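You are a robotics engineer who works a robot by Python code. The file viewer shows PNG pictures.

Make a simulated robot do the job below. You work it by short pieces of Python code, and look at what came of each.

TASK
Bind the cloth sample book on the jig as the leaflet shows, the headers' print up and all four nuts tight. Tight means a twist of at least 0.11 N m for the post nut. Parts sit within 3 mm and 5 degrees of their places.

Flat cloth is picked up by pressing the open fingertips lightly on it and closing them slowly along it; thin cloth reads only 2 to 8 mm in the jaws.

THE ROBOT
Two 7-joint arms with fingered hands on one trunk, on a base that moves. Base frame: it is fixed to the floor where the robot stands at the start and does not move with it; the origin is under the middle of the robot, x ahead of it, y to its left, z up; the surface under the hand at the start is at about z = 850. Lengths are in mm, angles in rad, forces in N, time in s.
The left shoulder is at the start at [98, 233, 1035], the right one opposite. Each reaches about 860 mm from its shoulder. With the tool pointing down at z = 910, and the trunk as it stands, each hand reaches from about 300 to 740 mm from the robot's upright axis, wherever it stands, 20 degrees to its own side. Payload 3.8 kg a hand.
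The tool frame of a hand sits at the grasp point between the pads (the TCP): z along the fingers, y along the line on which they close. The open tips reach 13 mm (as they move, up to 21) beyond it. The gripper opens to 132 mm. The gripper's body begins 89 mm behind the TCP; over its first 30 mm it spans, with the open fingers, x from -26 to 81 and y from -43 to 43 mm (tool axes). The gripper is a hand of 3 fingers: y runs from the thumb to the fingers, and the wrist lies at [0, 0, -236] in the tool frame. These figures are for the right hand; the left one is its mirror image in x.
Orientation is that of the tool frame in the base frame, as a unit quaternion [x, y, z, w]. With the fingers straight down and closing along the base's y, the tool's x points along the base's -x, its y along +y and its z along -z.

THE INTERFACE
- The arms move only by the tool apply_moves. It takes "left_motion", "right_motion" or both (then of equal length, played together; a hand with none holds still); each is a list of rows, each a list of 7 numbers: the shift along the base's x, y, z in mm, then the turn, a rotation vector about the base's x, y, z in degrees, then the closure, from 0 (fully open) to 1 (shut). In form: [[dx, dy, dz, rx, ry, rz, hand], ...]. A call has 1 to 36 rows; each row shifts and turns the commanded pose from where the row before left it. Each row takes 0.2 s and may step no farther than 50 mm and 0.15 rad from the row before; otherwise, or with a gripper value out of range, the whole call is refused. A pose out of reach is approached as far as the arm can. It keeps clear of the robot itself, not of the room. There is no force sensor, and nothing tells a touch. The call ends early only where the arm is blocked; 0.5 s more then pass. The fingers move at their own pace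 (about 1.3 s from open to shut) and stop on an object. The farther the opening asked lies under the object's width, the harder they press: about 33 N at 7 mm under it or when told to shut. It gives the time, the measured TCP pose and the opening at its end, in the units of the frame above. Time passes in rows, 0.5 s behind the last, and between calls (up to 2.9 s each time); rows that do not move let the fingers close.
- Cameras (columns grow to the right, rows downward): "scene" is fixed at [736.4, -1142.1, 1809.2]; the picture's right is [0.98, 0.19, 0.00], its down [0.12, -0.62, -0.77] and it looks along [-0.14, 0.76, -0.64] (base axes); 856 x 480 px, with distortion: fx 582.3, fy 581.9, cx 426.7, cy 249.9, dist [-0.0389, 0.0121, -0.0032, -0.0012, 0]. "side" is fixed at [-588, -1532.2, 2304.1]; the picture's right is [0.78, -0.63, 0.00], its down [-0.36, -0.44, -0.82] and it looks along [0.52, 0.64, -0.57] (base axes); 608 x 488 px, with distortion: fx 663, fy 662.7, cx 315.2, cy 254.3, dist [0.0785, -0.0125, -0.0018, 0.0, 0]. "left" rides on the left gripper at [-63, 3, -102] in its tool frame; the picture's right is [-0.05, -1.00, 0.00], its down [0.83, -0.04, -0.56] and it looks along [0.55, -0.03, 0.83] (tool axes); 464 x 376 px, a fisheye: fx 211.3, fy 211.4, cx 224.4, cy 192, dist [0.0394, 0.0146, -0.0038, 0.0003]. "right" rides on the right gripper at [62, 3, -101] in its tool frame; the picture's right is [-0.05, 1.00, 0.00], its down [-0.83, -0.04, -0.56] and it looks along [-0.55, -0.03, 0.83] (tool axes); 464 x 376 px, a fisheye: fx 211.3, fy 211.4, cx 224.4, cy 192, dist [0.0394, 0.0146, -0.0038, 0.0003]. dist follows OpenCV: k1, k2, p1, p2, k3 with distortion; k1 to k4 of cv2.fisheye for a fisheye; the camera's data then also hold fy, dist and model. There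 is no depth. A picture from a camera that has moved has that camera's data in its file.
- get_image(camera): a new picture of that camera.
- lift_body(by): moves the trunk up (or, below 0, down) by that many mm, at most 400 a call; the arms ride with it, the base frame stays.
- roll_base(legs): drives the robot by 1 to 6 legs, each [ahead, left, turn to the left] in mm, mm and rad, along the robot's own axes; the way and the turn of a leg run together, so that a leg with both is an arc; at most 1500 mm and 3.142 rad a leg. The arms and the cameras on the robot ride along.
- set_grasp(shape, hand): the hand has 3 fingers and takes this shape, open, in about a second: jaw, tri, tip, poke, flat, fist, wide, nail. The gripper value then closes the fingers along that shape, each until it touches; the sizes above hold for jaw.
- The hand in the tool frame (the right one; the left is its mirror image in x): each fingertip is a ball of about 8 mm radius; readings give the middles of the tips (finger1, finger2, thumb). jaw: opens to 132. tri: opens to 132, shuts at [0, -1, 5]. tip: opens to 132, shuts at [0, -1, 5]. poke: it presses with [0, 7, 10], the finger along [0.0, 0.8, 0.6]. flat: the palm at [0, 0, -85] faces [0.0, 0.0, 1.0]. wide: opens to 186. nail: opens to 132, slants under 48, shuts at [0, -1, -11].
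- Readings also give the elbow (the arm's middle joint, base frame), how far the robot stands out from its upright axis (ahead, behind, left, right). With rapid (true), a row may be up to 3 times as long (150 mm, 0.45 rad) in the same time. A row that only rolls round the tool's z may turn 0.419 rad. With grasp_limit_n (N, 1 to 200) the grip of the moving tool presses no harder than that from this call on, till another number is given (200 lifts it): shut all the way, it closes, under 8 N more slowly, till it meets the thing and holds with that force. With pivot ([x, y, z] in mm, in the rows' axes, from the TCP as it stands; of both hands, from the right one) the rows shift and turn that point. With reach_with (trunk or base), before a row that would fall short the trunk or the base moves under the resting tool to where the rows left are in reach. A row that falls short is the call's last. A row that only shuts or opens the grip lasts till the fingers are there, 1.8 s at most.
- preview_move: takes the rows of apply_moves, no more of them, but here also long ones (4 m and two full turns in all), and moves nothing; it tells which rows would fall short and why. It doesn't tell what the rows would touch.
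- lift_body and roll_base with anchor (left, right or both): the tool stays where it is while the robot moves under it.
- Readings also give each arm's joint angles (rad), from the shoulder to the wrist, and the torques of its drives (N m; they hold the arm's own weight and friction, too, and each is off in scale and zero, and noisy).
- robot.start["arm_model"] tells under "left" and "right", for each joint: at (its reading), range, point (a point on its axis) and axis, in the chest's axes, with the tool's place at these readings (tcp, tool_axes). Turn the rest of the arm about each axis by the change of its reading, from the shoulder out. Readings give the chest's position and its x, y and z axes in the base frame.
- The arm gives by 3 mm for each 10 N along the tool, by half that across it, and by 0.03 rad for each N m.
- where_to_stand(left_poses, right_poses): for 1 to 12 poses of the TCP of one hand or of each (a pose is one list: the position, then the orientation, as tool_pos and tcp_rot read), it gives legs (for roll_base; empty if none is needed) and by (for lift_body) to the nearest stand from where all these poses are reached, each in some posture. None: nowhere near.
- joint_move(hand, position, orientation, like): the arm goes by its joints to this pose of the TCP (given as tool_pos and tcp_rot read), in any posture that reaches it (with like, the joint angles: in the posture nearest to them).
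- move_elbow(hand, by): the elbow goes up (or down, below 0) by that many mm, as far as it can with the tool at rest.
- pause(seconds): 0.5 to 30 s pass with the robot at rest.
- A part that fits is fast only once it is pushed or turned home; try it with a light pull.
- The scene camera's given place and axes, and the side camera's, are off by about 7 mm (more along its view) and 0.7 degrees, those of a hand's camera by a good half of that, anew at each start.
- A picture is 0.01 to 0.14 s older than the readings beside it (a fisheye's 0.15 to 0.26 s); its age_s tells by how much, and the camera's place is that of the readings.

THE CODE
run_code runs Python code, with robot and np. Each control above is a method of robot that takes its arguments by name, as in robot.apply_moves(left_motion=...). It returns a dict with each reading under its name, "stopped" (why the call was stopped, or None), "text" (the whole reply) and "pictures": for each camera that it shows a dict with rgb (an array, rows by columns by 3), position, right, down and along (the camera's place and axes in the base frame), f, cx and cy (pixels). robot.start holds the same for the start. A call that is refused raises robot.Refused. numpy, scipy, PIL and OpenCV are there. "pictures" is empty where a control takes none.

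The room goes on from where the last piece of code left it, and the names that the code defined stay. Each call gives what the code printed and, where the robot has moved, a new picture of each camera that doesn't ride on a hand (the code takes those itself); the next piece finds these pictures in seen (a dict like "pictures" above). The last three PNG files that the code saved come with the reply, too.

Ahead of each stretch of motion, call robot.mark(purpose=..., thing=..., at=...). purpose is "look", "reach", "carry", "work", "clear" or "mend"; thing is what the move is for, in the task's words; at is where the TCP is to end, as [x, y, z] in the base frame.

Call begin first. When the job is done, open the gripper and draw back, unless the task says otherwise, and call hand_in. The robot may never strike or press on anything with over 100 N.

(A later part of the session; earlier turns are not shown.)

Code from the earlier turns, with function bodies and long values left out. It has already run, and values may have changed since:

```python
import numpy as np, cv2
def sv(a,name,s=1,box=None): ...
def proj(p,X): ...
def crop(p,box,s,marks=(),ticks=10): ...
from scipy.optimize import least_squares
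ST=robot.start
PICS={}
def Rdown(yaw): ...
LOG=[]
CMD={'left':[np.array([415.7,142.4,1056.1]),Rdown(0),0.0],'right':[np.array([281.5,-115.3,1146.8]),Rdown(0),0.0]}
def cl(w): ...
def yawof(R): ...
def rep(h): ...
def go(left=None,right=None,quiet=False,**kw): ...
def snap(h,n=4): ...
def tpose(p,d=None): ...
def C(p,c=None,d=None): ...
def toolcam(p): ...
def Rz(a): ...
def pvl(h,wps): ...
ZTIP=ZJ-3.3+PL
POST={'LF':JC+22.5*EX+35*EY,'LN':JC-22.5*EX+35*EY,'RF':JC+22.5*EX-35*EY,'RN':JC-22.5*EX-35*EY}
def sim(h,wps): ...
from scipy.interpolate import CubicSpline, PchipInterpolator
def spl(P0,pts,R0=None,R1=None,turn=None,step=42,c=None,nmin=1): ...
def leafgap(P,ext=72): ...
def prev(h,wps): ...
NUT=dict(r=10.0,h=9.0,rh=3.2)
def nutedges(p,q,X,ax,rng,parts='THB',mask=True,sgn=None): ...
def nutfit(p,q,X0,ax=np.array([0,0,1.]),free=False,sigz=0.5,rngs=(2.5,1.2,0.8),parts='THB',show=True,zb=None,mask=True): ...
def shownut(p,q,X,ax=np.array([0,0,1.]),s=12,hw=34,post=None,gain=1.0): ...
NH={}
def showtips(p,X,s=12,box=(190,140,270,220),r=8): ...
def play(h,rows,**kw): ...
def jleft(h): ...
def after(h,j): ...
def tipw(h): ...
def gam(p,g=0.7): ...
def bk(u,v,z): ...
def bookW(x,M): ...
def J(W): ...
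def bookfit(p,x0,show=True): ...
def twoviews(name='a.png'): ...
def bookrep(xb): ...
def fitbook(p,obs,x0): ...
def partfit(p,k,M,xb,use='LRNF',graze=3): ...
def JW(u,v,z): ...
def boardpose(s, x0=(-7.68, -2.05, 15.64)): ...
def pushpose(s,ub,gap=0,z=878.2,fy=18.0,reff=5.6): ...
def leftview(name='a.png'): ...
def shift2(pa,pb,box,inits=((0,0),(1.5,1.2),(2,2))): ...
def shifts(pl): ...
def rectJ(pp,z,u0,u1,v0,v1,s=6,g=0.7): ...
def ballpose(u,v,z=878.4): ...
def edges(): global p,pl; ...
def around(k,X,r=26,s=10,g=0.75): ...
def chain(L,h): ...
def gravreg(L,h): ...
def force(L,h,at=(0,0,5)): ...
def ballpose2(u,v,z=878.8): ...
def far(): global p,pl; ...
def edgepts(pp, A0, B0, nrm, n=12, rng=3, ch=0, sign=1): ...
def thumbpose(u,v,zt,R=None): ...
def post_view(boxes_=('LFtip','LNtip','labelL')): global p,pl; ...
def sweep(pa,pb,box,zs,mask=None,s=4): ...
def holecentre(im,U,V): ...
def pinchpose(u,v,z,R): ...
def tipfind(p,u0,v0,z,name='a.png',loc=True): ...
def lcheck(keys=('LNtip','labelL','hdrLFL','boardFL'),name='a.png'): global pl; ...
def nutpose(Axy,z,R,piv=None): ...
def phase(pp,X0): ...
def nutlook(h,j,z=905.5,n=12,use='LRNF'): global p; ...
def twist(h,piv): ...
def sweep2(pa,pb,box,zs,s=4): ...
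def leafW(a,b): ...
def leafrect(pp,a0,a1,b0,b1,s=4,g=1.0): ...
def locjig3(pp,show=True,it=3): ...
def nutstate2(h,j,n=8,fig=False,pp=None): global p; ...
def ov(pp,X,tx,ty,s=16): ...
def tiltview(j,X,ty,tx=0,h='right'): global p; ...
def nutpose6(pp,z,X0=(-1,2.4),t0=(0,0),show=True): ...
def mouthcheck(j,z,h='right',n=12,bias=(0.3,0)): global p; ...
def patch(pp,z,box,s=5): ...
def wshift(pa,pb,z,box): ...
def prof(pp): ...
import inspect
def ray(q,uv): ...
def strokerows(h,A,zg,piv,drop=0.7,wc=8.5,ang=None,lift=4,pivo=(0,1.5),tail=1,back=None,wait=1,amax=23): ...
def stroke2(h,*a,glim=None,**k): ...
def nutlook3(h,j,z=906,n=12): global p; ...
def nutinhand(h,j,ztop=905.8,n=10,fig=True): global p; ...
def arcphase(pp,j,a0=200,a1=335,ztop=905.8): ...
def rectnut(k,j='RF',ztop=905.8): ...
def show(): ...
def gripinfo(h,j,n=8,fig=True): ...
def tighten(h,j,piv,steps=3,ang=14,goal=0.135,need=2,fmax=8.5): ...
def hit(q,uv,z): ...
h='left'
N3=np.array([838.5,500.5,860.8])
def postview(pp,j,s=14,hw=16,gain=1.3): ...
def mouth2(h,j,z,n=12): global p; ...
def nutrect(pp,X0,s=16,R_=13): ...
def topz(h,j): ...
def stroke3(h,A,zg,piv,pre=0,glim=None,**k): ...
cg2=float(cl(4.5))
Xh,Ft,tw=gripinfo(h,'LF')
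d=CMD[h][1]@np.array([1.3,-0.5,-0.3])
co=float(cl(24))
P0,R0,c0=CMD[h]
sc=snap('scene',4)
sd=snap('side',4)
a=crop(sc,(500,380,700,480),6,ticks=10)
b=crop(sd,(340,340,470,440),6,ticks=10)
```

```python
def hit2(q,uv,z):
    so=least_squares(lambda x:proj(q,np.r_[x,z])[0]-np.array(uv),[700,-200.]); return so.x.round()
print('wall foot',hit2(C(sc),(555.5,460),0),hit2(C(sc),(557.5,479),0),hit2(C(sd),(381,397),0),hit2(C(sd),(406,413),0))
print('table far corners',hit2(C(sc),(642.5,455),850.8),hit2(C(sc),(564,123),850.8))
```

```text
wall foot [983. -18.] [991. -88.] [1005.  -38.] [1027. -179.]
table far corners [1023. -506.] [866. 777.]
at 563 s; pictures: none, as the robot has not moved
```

```python
N3=np.array([837.5,499.7,860.8]); P0,R0,c0=CMD[h]; turn=140-yawof(R0); Rl=Rz(turn)@R0; Tl=np.r_[N3[:2]-(Rl@[0,2,0])[:2],884]
Pa=P0+[0,1,20]
Xw=np.array([Pa,[560,150,942],[602,255,948],[720,400,940],Tl+[-12,-10,22],Tl]); s=np.r_[0,np.cumsum(np.linalg.norm(np.diff(Xw,axis=0),axis=1))]; f=PchipInterpolator(s,Xw)
n=18; w=np.ones(n); w[[0,-1]]=0.35; w[[1,-2]]=0.7; u=np.cumsum(w)/w.sum()
wa=np.r_[0.5,np.ones(n-4),0.5,0,0]; ua=np.cumsum(wa)/wa.sum()
rows=[[0,0.4,8,0,0,0,c0],[0,0.6,12,0,0,0,c0]]; Pp=Pa; ap=0; pts=[]
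for a_,b_ in zip(u,ua):
    Pi=f(a_*s[-1]); rows.append([float(x) for x in np.r_[Pi-Pp,0,0,turn*(b_-ap),c0+(cl(36)-c0)*b_]]); Pp=Pi; ap=b_; pts.append(Pi)
rows=[[float(x) for x in r_] for r_ in rows]+[[0,0,0,0,0,0,float(cl(36))]]
print(turn,max(abs(r_[5]) for r_ in rows),max(np.linalg.norm(r_[:3]) for r_ in rows),'leaf',min(leafgap(x,95) for x in pts))
o=robot.preview_move(left_motion=rows); print(o['text'])
if 'every row' in o['text']:
    robot.mark(purpose='reach',thing='nut 3',at=[838,500,884])
    r=play(h,rows,rapid=True); rep(h)
    p=snap(h,10); P,R=tpose(p); X=nutfit(p,C(p),N3,sigz=0.02); print('TCP',P,'nut in hand',R.T@(X-P)); sv(np.hstack([shownut(p,C(p),X,s=8),cv2.resize(p['rgb'],(671,544))]),'a.png')
```

```text
313.5882249774927 20.90588166516621 33.428743146642695 leaf 28.173151825345712
every row is in reach
left fingertips at the last pose, as now bent (base frame): [[816.0, 492.0, 879.0], [834.0, 476.0, 879.0], [852.0, 517.0, 881.0]]
left t 567.5 pos [840.  500.  885.4] err [ 1.21 -1.23  1.4 ] rot err [ 0.11 -0.04 -0.13] yaw 139.9 w 33.8 tips [[-11.8, 24.5, 6.0], [12.2, 26.4, 6.3], [-0.2, -27.1, 3.7]] q [1.463, 1.595, -1.274, 1.386, -1.381, 1.377, 1.529] tau [7.66, 10.09, 3.51, -1.89, -0.1, -0.06, -0.04] stop None
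nut [838.71 500.13 860.79]  {'T': (58, -0.28, 0.3), 'H': (30, -0.48, 0.48), 'B': (19, -0.61, 0.61)}
TCP [838.95 500.2  885.18] nut in hand [-0.14  0.25 24.39]
at 568 s; pictures: scene, side, a.png
```

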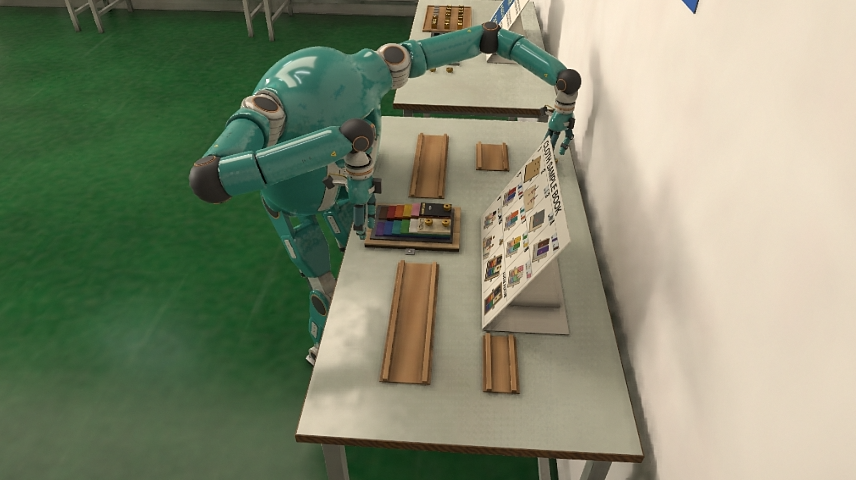

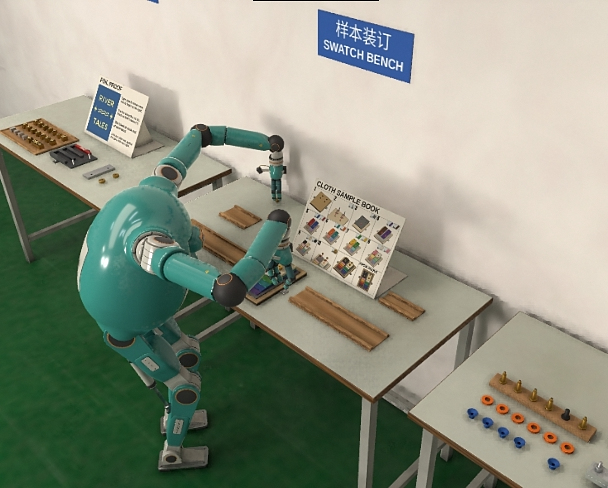

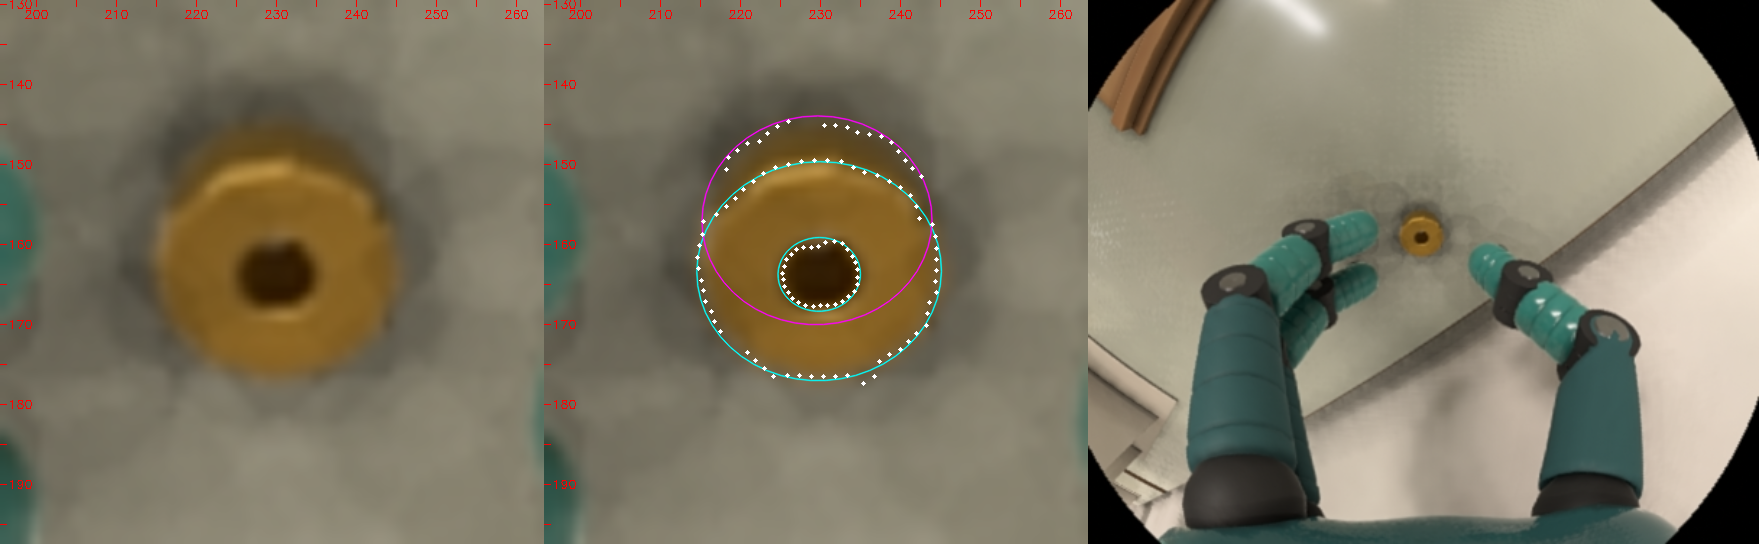

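```python
d=CMD[h][1]@np.array([-0.1,-1.6,20.4]); c0=float(CMD[h][2])
rows=[[float(x) for x in np.r_[d*f,0,0,0,c0+(float(cl(28))-c0)*s_]] for f,s_ in((0.35,0.3),(0.45,0.7),(0.2,1))]+[[0,0,0,0,0,0,float(cl(28))]]
r=play(h,rows); rep(h)
p=snap(h,10); P,R=tpose(p); X=nutfit(p,C(p),X,sigz=0.02); print('TCP',P,'nut in hand',R.T@(X-P),force(ST,h))
sv(showtips(p,R.T@(X-P),7,box=(170,130,285,235)),'b.png')
```

```text
left t 568.6 pos [840.6 502.  864.9] err [ 0.86 -0.52  1.3 ] rot err [ 0.07 -0.15 -0.13] yaw 139.9 w 29.0 tips [[-12.1, 21.4, 5.3], [12.7, 22.0, 5.1], [0.2, -22.5, 4.4]] q [1.428, 1.576, -1.283, 1.37, -1.388, 1.333, 1.52] tau [7.52, 10.02, 3.34, -1.09, -0.02, -0.03, 0.14] stop None
nut [837.61 498.18 860.79]  {'T': (59, -0.01, 0.28), 'H': (30, -0.2, 0.2), 'B': (20, -0.23, 0.28)}
TCP [839.83 501.95 864.95] nut in hand [0.72 4.33 4.14] (array([ 0.1, -0.9, -2.6]), array([ 1.47, -4.64, -1.28,  0.29,  0.01, -0.03,  0.15]))
at 569 s; pictures: scene, side, b.png
```

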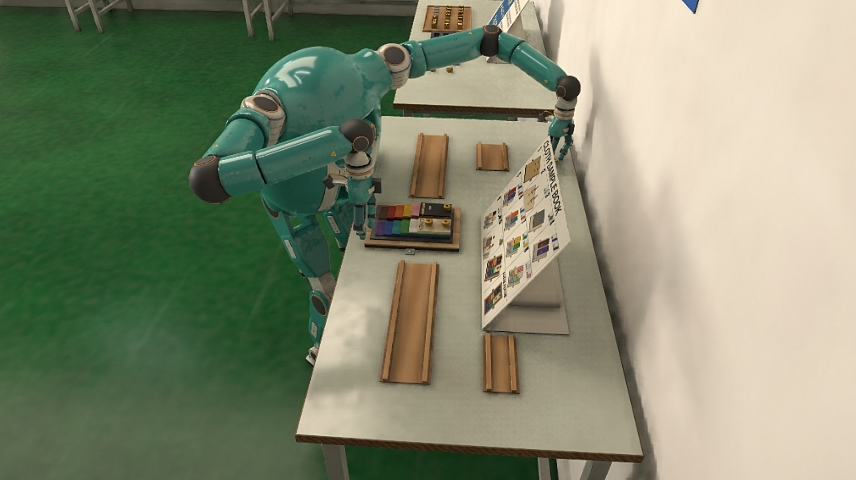

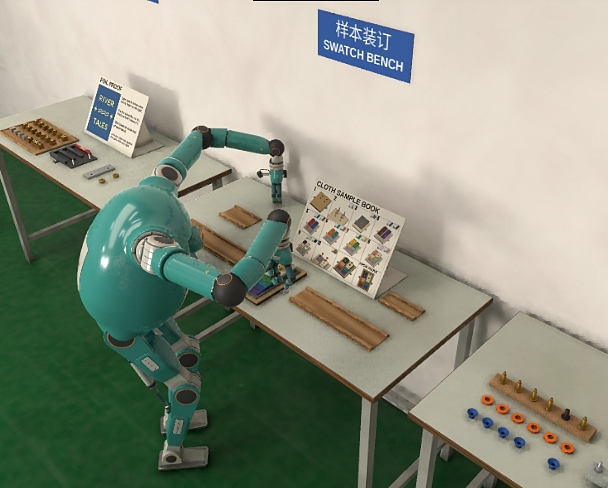

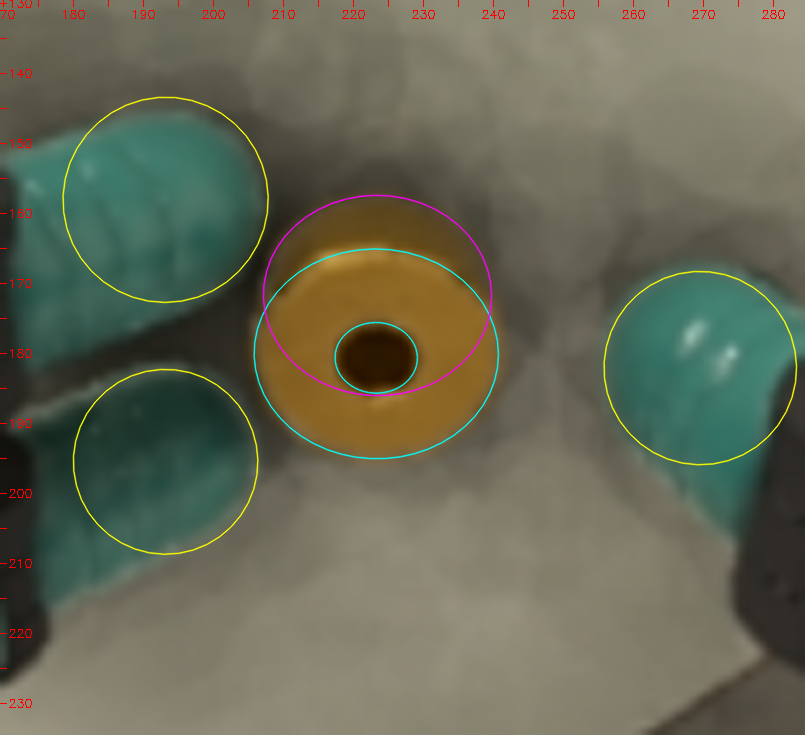

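```python
import inspect
p=snap('left',8); sv(gam(p,0.8)['rgb'],'a.png',2)
```

```text
at 569 s; pictures: a.png
```

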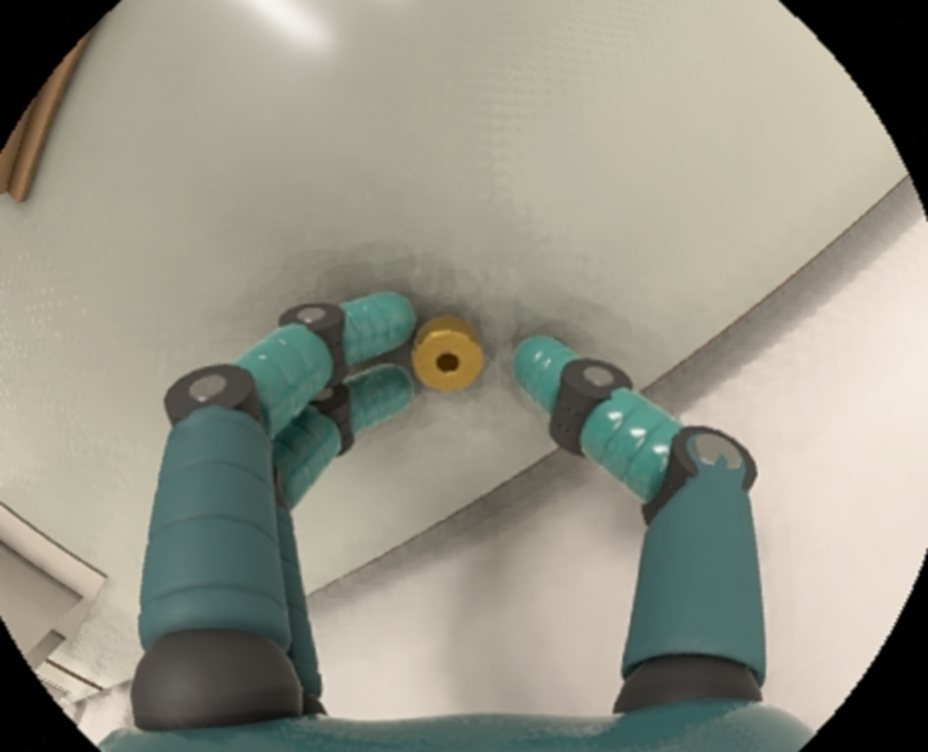

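```python
h='left'
d=CMD[h][1]@np.array([0.3,1.8,1.0])
rows=[[float(d[0]),float(d[1]),float(d[2]),0,0,0,float(CMD[h][2])]]+[[0,0,0,0,0,0,cl(8.5)]]*3
r=play(h,rows,grasp_limit_n=10); rep(h)
t=np.array(ST[h+'_fingertips']); print(tipw(h))
if 9<ST[h+'_grip_width']<22:
    robot.mark(purpose='carry',thing='post nut',at=[float(POST['LN'][0]),float(POST['LN'][1]),910.])
    r=play(h,[[0,0,z,0,0,0,cl(8.5)] for z in (6,10,12)]); rep(h)
    p=snap(h,10)
    Xh=nutfit(p,toolcam(p),np.array([-1.3,4,-0.6]),ax=np.array([0,0,-1.]),sigz=0.02,parts='H',mask=False)
    t=np.array(ST[h+'_fingertips']); print('dist',np.linalg.norm(t[:,:2]-Xh[:2],axis=1))
    sv(np.hstack([showtips(p,Xh,7,box=(170,120,285,235)),cv2.resize(p['rgb'],(993,805),interpolation=cv2.INTER_CUBIC)]),'a.png')
```

```text
left t 570.4 pos [838.7 500.2 864. ] err [-0.11 -0.75  1.4 ] rot err [ 0.07 -0.15 -0.13] yaw 139.9 w 14.7 tips [[-12.0, 13.4, 3.8], [12.4, 13.3, 3.7], [-0.1, -12.2, 2.5]] q [1.428, 1.576, -1.283, 1.375, -1.388, 1.332, 1.525] tau [7.81, 11.19, 3.29, -1.5, -0.04, -0.06, 0.03] stop None
9.6
left t 571.4 pos [838.7 500.1 890. ] err [-0.11 -0.85 -0.6 ] rot err [ 0.07 -0.15 -0.13] yaw 139.9 w 14.6 tips [[-11.8, 13.3, 4.2], [12.4, 13.3, 3.7], [-0.1, -12.2, 2.5]] q [1.464, 1.597, -1.258, 1.382, -1.384, 1.393, 1.525] tau [8.3, 11.22, 3.69, -2.32, 0.04, 0.05, -0.05] stop None
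nut [-0.32  2.75 -0.6 ]  {'H': (30, -0.4, 0.4)}
dist [15.59 16.53 14.96]
at 571 s; pictures: scene, side, a.png
```

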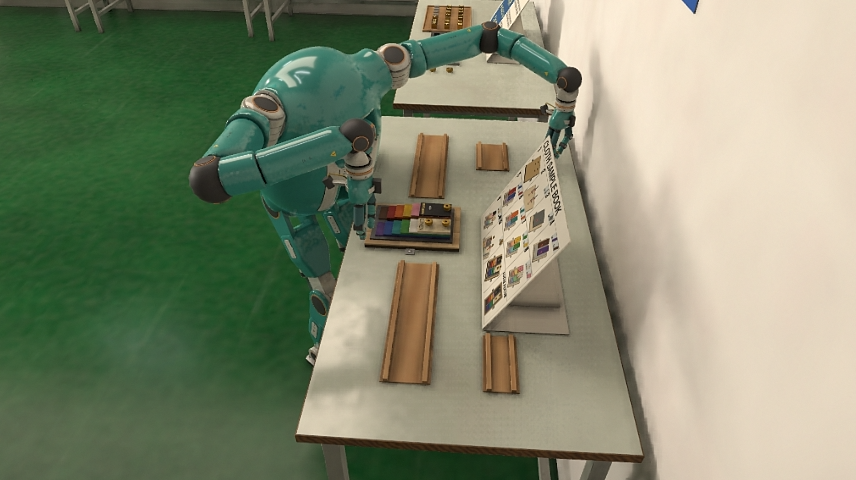

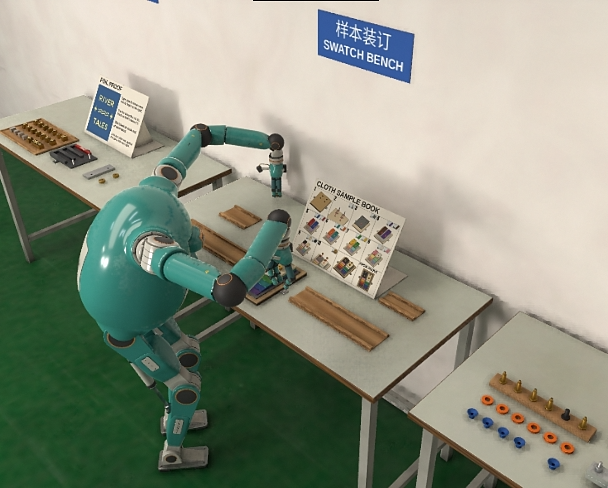

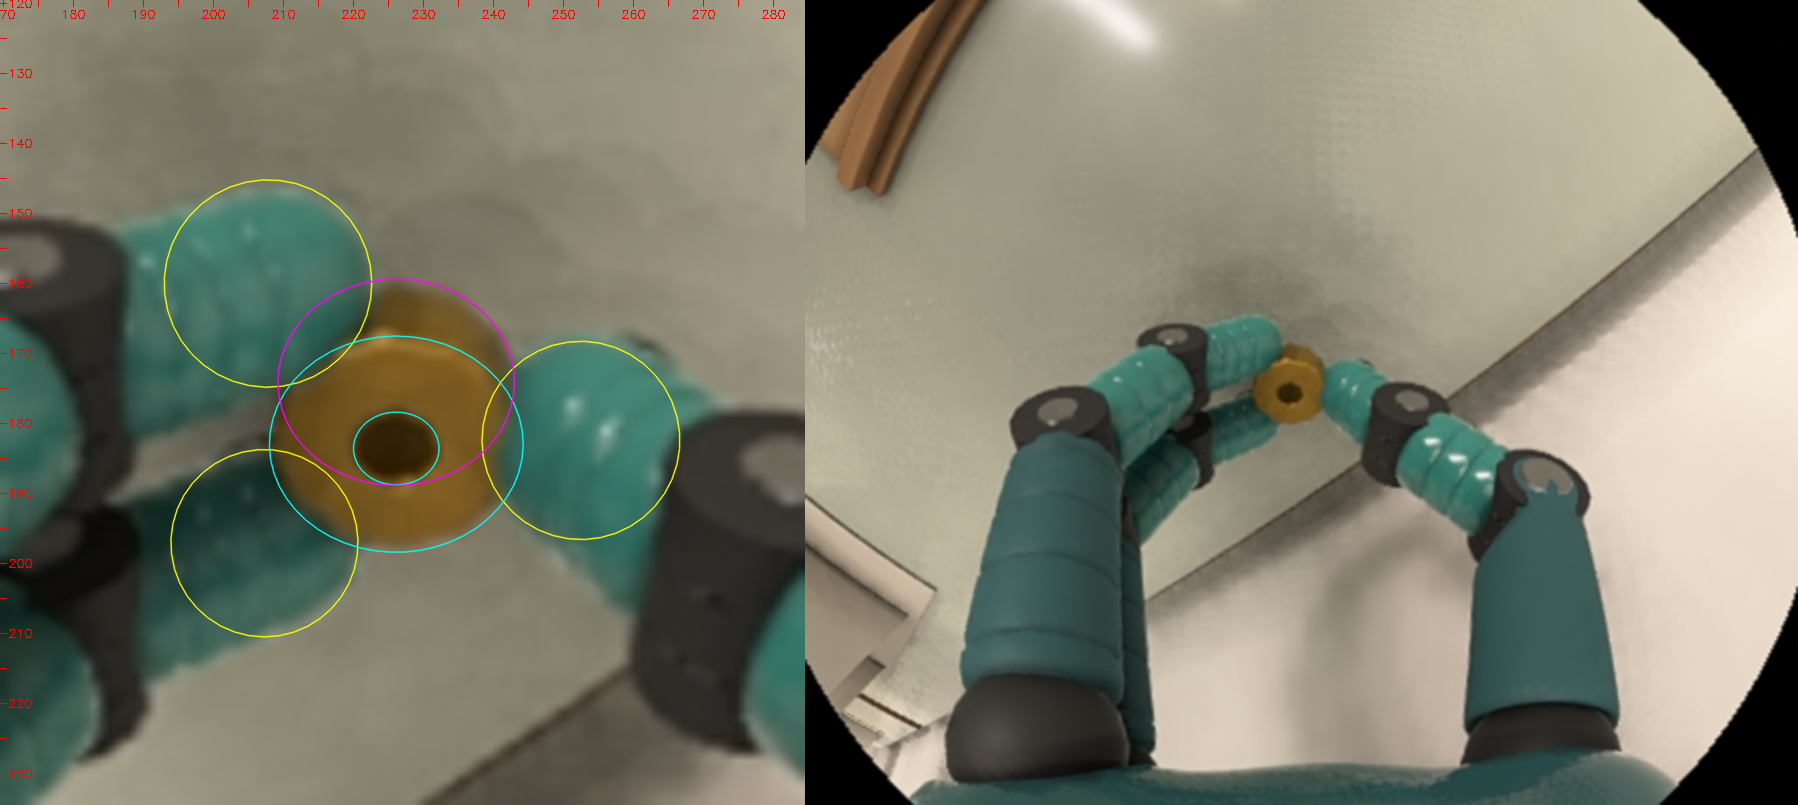

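```python
print(NUT)
ks=list(PICS)[-3:]; print(ks)
for z in (-0.6,0.4,1.4,2.4):
    Xh=nutfit(p,toolcam(p),np.array([-0.32+0.618*(z+0.6),2.75,z]),ax=np.array([0,0,-1.]),sigz=0.02,parts='H',mask=False)
    x,B=nutpose6(p,z,X0=Xh[:2])
pt=PICS[ks[-2]]
Xt=nutfit(pt,toolcam(pt),np.array([0.7,4.3,4.1]),ax=np.array([0,0,-1.]),sigz=0.02,parts='H',mask=False)
x,B=nutpose6(pt,4.1,X0=Xt[:2])
```

```text
{'r': 9.95, 'h': 10.0, 'rh': 3.35}
['L309', 'L310', 'L311']
nut [-0.39  2.75 -0.6 ]  {'H': (30, -0.39, 0.39)}
L311 top [-0.47  2.8 ] tilt [2.74 1.02] dr [-0.39 -0.09] mouth [-0.29  2.32  9.39] n [('T', 9), ('H', 30), ('B', 11)]
nut [0.2  2.73 0.4 ]  {'H': (30, -0.3, 0.3)}
L311 top [0.16 2.76] tilt [2.56 0.83] dr [-0.29 -0.06] mouth [ 0.3   2.31 10.39] n [('T', 10), ('H', 30), ('B', 12)]
nut [0.78 2.68 1.4 ]  {'H': (30, -0.26, 0.26)}
L311 top [0.77 2.73] tilt [2.54 0.79] dr [-0.16 -0.03] mouth [ 0.91  2.28 11.39] n [('T', 9), ('H', 30), ('B', 12)]
nut [1.4  2.67 2.4 ]  {'H': (30, -0.2, 0.21)}
L311 top [1.37 2.7 ] tilt [2.27 0.68] dr [-0.03  0.  ] mouth [ 1.49  2.3  12.39] n [('T', 10), ('H', 30), ('B', 12)]
nut [0.84 4.29 4.1 ]  {'H': (30, -0.22, 0.22)}
L310 top [0.84 4.27] tilt [-2.04 -1.33] dr [0.11 0.03] mouth [ 0.6   4.62 14.09] n [('T', 35), ('H', 30), ('B', 19)]
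at 571 s; pictures: none, as the robot has not moved
```

```python
for k in list(PICS)[-32:]:
    q=PICS[k]; S=q.get('ST') or q.get('st') or q.get('L')
    if S is None: print(k,q.keys()); break
    print(k,S['clock'],S['left_tool_pos'],S['left_grip_width'],S['left_fingertips'])
```

```text
R280 dict_keys(['position', 'right', 'down', 'along', 'f', 'cx', 'cy', 'fy', 'dist', 'model', 'age_s', 'rgb', 'allpos', 'cam', 'name', 'tp', 'tR', 'tips', 'd', 'pri', 'edgepts', 'f32', 'nutpts'])
at 571 s; pictures: none, as the robot has not moved
```

```python
for k in list(PICS)[-32:]:
    q=PICS[k]
    print(k,q['tp'],np.round(yawof(q['tR']),1),np.array(q['tips']).tolist(), None if q.get('d') is None else np.round(q['d'],2))
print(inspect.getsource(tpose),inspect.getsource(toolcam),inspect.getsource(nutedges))
```

```text
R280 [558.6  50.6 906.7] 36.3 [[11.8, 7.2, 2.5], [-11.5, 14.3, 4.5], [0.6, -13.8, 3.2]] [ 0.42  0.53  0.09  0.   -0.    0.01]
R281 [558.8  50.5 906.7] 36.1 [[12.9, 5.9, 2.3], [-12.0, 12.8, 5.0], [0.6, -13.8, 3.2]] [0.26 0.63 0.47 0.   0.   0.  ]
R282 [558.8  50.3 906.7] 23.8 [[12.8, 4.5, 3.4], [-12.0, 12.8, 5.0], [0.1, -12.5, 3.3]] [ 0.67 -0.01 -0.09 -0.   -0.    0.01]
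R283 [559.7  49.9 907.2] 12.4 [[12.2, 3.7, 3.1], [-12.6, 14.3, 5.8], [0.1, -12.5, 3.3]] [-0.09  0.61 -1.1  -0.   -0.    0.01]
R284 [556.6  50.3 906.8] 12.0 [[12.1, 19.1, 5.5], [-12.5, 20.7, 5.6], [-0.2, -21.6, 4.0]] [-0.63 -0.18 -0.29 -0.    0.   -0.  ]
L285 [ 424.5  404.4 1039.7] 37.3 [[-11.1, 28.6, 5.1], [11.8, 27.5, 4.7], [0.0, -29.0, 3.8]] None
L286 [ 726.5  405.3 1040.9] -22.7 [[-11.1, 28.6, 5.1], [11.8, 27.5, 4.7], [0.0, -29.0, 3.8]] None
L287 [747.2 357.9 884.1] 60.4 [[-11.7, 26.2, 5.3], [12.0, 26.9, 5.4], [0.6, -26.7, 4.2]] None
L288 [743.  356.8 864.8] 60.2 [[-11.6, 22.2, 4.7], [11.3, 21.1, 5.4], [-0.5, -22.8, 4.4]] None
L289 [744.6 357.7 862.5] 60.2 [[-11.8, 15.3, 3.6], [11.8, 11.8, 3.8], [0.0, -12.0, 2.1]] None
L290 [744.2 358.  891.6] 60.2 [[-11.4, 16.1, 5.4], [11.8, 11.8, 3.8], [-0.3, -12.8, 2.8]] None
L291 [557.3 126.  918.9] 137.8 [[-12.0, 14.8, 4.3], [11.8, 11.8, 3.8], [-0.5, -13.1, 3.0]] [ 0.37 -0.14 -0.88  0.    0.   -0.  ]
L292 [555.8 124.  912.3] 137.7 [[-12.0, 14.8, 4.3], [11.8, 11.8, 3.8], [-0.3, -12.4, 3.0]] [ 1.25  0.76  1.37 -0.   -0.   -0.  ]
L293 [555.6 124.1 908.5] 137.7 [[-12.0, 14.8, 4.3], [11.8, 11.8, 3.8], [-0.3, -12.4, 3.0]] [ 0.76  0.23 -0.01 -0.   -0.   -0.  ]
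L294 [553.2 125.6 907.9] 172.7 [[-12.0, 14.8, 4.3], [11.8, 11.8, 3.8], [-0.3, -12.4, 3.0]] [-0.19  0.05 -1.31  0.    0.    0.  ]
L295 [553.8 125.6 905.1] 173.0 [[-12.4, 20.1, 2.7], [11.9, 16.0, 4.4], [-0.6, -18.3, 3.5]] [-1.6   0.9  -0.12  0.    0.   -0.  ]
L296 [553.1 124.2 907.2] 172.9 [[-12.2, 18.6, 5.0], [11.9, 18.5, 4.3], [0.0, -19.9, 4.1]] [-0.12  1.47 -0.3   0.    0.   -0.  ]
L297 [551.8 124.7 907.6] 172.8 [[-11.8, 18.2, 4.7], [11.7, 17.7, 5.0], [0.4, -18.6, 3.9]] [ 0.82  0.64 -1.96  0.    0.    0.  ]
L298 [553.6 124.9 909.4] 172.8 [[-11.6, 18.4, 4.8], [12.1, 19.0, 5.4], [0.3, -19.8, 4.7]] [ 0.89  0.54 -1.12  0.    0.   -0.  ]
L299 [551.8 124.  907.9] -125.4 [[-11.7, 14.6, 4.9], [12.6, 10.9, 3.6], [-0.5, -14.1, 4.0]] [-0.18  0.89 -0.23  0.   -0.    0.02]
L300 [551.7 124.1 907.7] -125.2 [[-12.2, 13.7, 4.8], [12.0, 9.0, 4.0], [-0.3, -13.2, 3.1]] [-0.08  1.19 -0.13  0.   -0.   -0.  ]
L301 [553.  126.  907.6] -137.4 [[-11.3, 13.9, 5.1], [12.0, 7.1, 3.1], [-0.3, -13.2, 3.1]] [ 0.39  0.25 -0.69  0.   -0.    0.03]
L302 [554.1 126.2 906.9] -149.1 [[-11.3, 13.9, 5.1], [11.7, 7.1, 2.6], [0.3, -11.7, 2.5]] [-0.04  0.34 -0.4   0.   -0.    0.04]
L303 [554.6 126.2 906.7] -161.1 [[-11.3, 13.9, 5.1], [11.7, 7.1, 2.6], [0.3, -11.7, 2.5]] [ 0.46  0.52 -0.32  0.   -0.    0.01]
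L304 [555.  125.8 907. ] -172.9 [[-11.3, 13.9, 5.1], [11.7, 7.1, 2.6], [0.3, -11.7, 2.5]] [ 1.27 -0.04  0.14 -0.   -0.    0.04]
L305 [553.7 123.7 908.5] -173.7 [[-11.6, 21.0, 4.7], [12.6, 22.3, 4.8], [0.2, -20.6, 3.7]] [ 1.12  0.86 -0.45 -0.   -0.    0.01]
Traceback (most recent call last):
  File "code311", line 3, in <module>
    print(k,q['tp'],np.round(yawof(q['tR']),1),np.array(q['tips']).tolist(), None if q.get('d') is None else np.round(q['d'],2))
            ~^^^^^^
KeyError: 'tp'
at 571 s; pictures: none, as the robot has not moved
```

```python
ims=[]
for k,z,X0 in (('L288',4.1,(0,4)),('L289',1.5,(-0.5,4)),('L290',-0.6,(-1.3,4.2)),('L291',-0.6,(-1.3,4.2)),('L292',-0.6,(-1.3,4.2)),('L293',-0.6,(-1.3,4.2)),('L310',4.1,(0.8,4.3)),('L311',-0.6,(-0.4,2.7))):
    q=PICS[k]
    try:
        Xh=nutfit(q,toolcam(q),np.r_[X0,z],ax=np.array([0,0,-1.]),sigz=0.02,parts='H',mask=False)
        x,B=nutpose6(q,z,X0=Xh[:2])
    except Exception as e: print(k,e)
    a=q['rgb'][150:210,196:256]; ims.append(cv2.resize(a,None,fx=8,fy=8,interpolation=cv2.INTER_CUBIC))
sv(np.vstack([np.hstack(ims[:4]),np.hstack(ims[4:])]),'a.png')
```

```text
nut [-1.02  6.45  4.1 ]  {'H': (16, 0.25, 0.47)}
L288 top [-1.83  6.39] tilt [-2.08  6.4 ] dr [0.08 0.49] mouth [-0.72  6.76 14.03] n [('T', 10), ('H', 19), ('B', 9)]
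nut [-0.24  3.7   1.5 ]  {'H': (30, -0.18, 0.18)}
L289 top [-0.31  3.7 ] tilt [ 4.43 -1.29] dr [-0.09  0.02] mouth [-0.53  2.93 11.47] n [('T', 7), ('H', 25), ('B', 15)]
nut [-1.35  4.27 -0.6 ]  {'H': (30, -0.3, 0.3)}
L290 top [-1.39  4.21] tilt [3.92 1.21] dr [-0.32 -0.09] mouth [-1.18  3.53  9.37] n [('T', 9), ('H', 23), ('B', 15)]
nut [-1.29  3.31 -0.6 ]  {'H': (30, -0.35, 0.35)}
L291 top [-1.35  3.29] tilt [ 0.28 -0.56] dr [-0.17 -0.07] mouth [-1.44  3.24  9.4 ] n [('T', 9), ('H', 26), ('B', 11)]
nut [-1.04  3.68 -0.6 ]  {'H': (30, -0.4, 0.4)}
L292 top [-1.26  3.66] tilt [2.7 1.5] dr [ 0.06 -0.18] mouth [-1.    3.19  9.39] n [('T', 6), ('H', 25), ('B', 12)]
nut [-0.98  3.46 -0.6 ]  {'H': (30, -0.37, 0.37)}
L293 top [-1.22  3.47] tilt [ 0.84 -2.05] dr [-0.19 -0.1 ] mouth [-1.58  3.33  9.39] n [('T', 7), ('H', 25), ('B', 12)]
nut [0.84 4.29 4.1 ]  {'H': (30, -0.21, 0.21)}
L310 top [0.84 4.27] tilt [-1.98 -1.3 ] dr [0.11 0.03] mouth [ 0.61  4.61 14.09] n [('T', 35), ('H', 30), ('B', 19)]
nut [-0.42  2.74 -0.6 ]  {'H': (30, -0.4, 0.4)}
L311 top [-0.46  2.8 ] tilt [2.74 1.02] dr [-0.39 -0.09] mouth [-0.28  2.32  9.39] n [('T', 9), ('H', 30), ('B', 11)]
at 571 s; pictures: a.png
```

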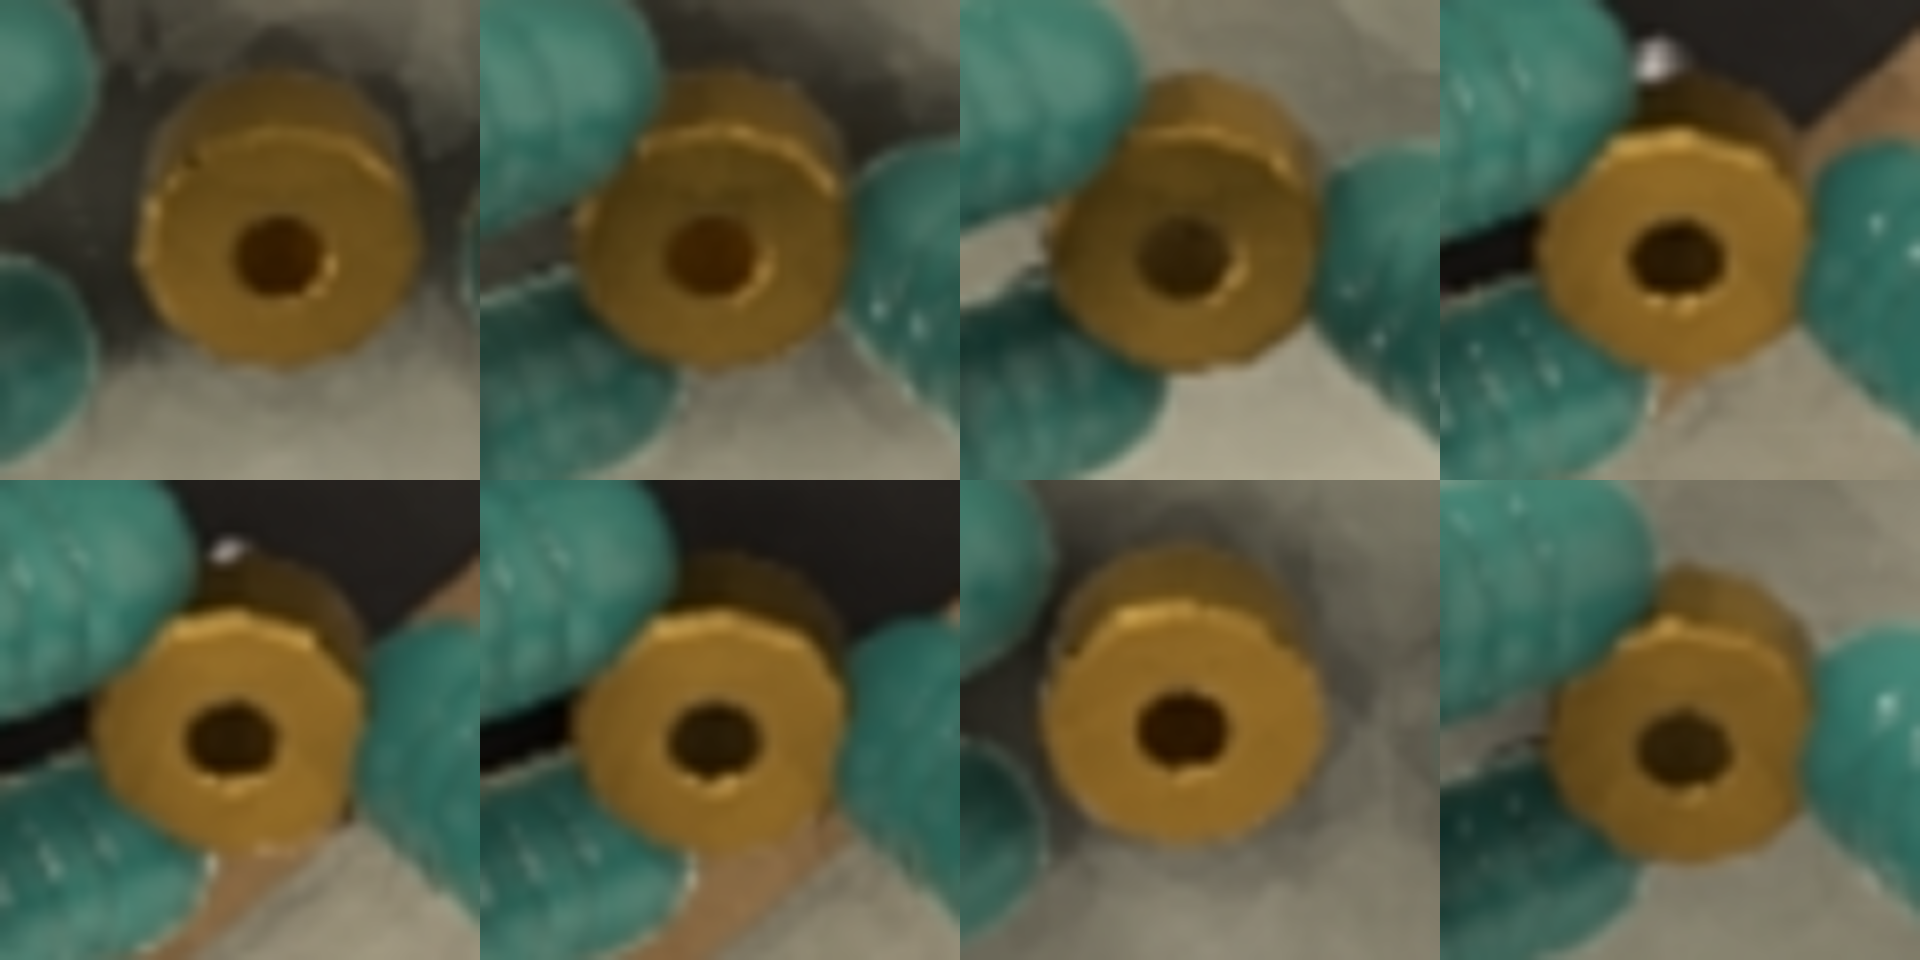

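```python
NH['left']=np.array([0.15,2.76,0.35])
yaw=135; R1=Rdown(yaw); Xh=NH['left']
T=np.r_[POST['LN'][:2],ZTIP+19]-R1@Xh; print(T)
P0,R0,c0=CMD[h]
wps=spl(P0,[[805,468,918],[720,385,940],[600,240,948],[T[0]+22,T[1]+32,940],T+[3,4,8]],R0=R0,turn=yaw-yawof(R0),step=42)+[dict(P=T,n=1)]
S=sim(h,wps); print(np.c_[S,[leafgap(s) for s in S]].round(1))
prev(h,wps)
```

```text
[510.07 120.05 920.66]
[[815.2 478.  912.1 261.8]
 [788.4 452.1 924.5 239.6]
 [760.5 425.6 932.8 216.9]
 [732.7 398.3 938.3 193.3]
 [706.  369.6 941.5 168.2]
 [680.3 339.9 944.  142. ]
 [655.3 309.5 945.9 115. ]
 [630.8 278.8 947.3  87.7]
 [606.3 247.9 948.   60.2]
 [581.8 217.2 947.4  39.7]
 [557.6 186.3 944.8  62.4]
 [534.1 154.9 940.5  83.5]
 [513.1 124.1 928.7  98.6]
 [510.1 120.1 920.7  97.5]]
14 rows: every row is in reach
left fingertips at the last pose, as now bent (base frame): [[492.0, 119.0, 916.0], [509.0, 102.0, 917.0], [519.0, 129.0, 918.0]]
at 571 s; pictures: scene, side
```

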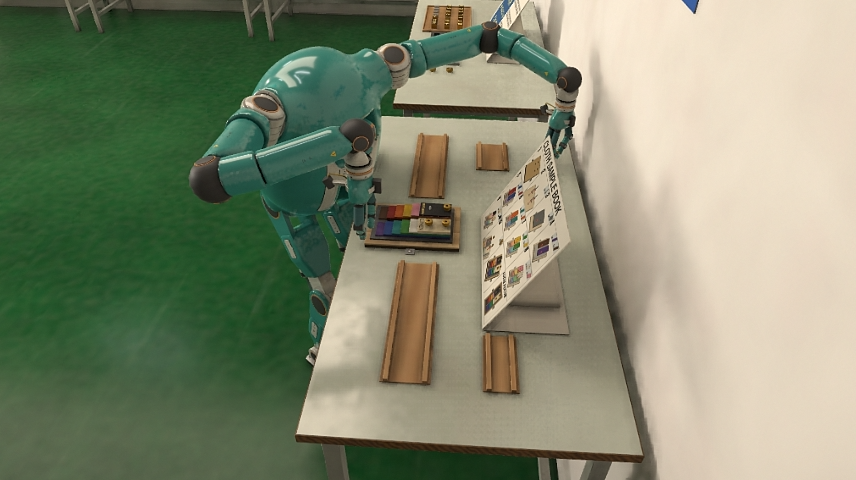

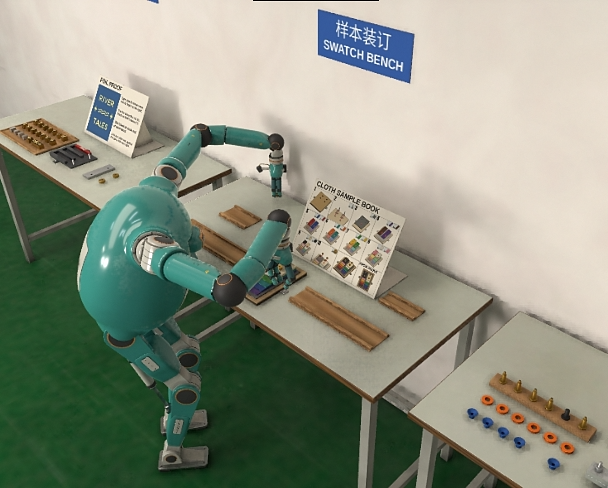

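```python
for y in (135,142,149,156):
    print(y,end=' '); pvl(h,[dict(P=T+[100,120,25]),dict(P=T,R=Rdown(y))])
for a in (-300,-315,-330):
    print(a,end=' '); pvl(h,[dict(P=T+[100,120,25]),dict(P=T-[0,0,12],R=Rdown(135)),dict(turn=a/2),dict(turn=a/2)])
print([ (L['clock'],L['robot x, y, heading'],L['left_joint angles']) for L in LOG[-40:]][::4])
```

```text
135 every row is in reach
left fingertips at the last pose, as now bent (base frame): [[492.0, 119.0, 916.0], [509.0, 102.0, 917.0], [519.0, 129.0, 918.0]]
142 every row is in reach
left fingertips at the last pose, as now bent (base frame): [[492.0, 117.0, 916.0], [511.0, 102.0, 917.0], [518.0, 130.0, 918.0]]
149 every row is in reach
left fingertips at the last pose, as now bent (base frame): [[493.0, 114.0, 916.0], [514.0, 102.0, 917.0], [517.0, 131.0, 918.0]]
156 every row is in reach
left fingertips at the last pose, as now bent (base frame): [[494.0, 112.0, 916.0], [516.0, 103.0, 917.0], [515.0, 131.0, 918.0]]
-300 every row is in reach
left fingertips at the last pose, as now bent (base frame): [[502.0, 104.0, 904.0], [525.0, 110.0, 905.0], [506.0, 132.0, 906.0]]
-315 every row is in reach
left fingertips at the last pose, as now bent (base frame): [[498.0, 106.0, 904.0], [522.0, 106.0, 905.0], [510.0, 132.0, 906.0]]
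-330 every row is in reach
left fingertips at the last pose, as now bent (base frame): [[495.0, 110.0, 904.0], [518.0, 104.0, 905.0], [513.0, 132.0, 906.0]]
[(482.2, [229.3, -150.4, 0.526], [1.391, 1.557, -0.614, 1.784, -1.372, 1.899, -0.801]), (489.6, [229.4, -150.3, 0.526], [1.391, 1.557, -0.614, 1.784, -1.372, 1.899, -0.801]), (493.0, [229.4, -150.3, 0.526], [1.389, 1.555, -0.616, 1.784, -1.374, 1.897, -0.801]), (497.8, [229.4, -150.4, 0.526], [1.391, 1.557, -0.614, 1.784, -1.372, 1.897, -0.801]), (508.1, [143.2, 301.6, -0.523], [1.239, 1.375, -0.88, 1.765, -1.625, 1.532, 0.679]), (513.3, [143.3, 301.6, -0.523], [1.672, 0.768, -1.094, 1.861, -1.632, 1.7, 2.791]), (529.9, [143.3, 301.6, -0.523], [1.733, 0.796, -1.175, 1.873, -1.588, 1.634, -2.864]), (550.6, [143.3, 301.6, -0.523], [1.74, 0.798, -1.182, 1.873, -1.585, 1.63, -2.868]), (560.4, [143.2, 301.6, -0.523], [1.751, 0.803, -1.194, 1.876, -1.578, 1.62, -2.201]), (567.5, [143.3, 301.6, -0.523], [1.463, 1.595, -1.274, 1.386, -1.381, 1.377, 1.529])]
at 571 s; pictures: scene, side
```

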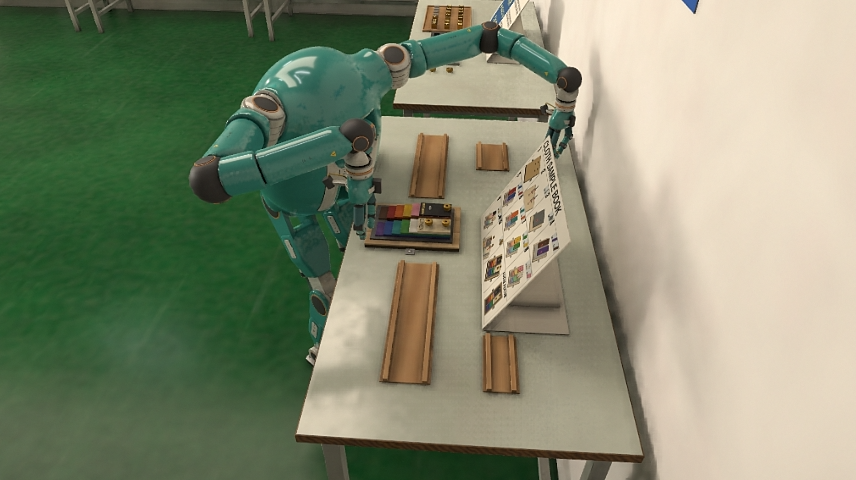

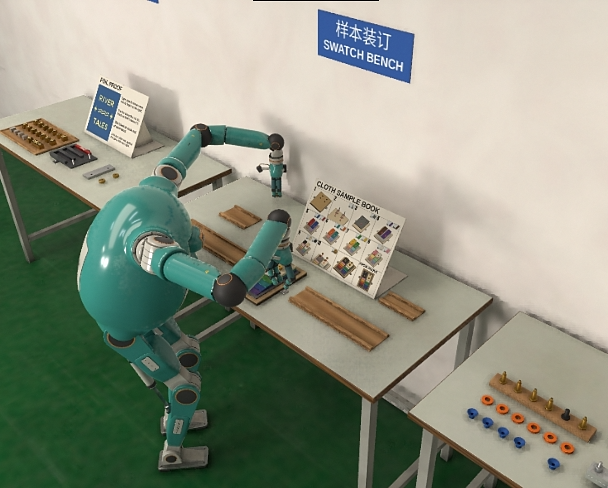

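```python
yaw=133; R1=Rdown(yaw); Xh=NH['left']
T=np.r_[POST['LN'][:2],ZTIP+19]-R1@Xh
wps=spl(P0,[[805,468,918],[720,385,940],[600,240,948],[T[0]+22,T[1]+32,940],T+[3,4,8]],R0=R0,turn=yaw-yawof(R0),step=42)+[dict(P=T,n=1)]
go(left=wps); print(jleft(h))
Tt,Xh,B=mouth2(h,'LN',0.35)
```

```text
left t 574.6 pos [511.  116.9 920. ] err [ 0.86 -3.08 -0.66] rot err [ 0.05  0.11 -0.03] yaw 133.0 w 14.1 tips [[-11.8, 13.3, 4.2], [12.4, 13.3, 3.7], [-0.1, -12.2, 2.5]] q [1.887, 0.771, -1.299, 1.943, -1.491, 1.538, 2.854] tau [10.86, 5.54, 3.88, -0.44, -0.06, -0.1, -0.16] stop None
(np.float64(329.6799153182757), np.float64(2.6356058576017767))
L312 top [0.38 2.9 ] tilt [4.19 0.96] dr [-0.07 -0.11] mouth [ 0.55  2.17 10.32] n [('T', 10), ('H', 30), ('B', 11)]
TCP [510.25 119.29 922.36] true-cmd [ 0.11 -0.7   1.69] post in hand [-0.35  2.34 21.05] nut top [0.52 2.96 0.35] x by fingers 0.30 gap 10.70 F [-0.2 -0.2 -3.1] tips [[-11.8, 13.3, 4.2], [12.4, 13.3, 3.7], [-0.1, -12.2, 2.5]]
at 575 s; pictures: scene, side, a.png
```

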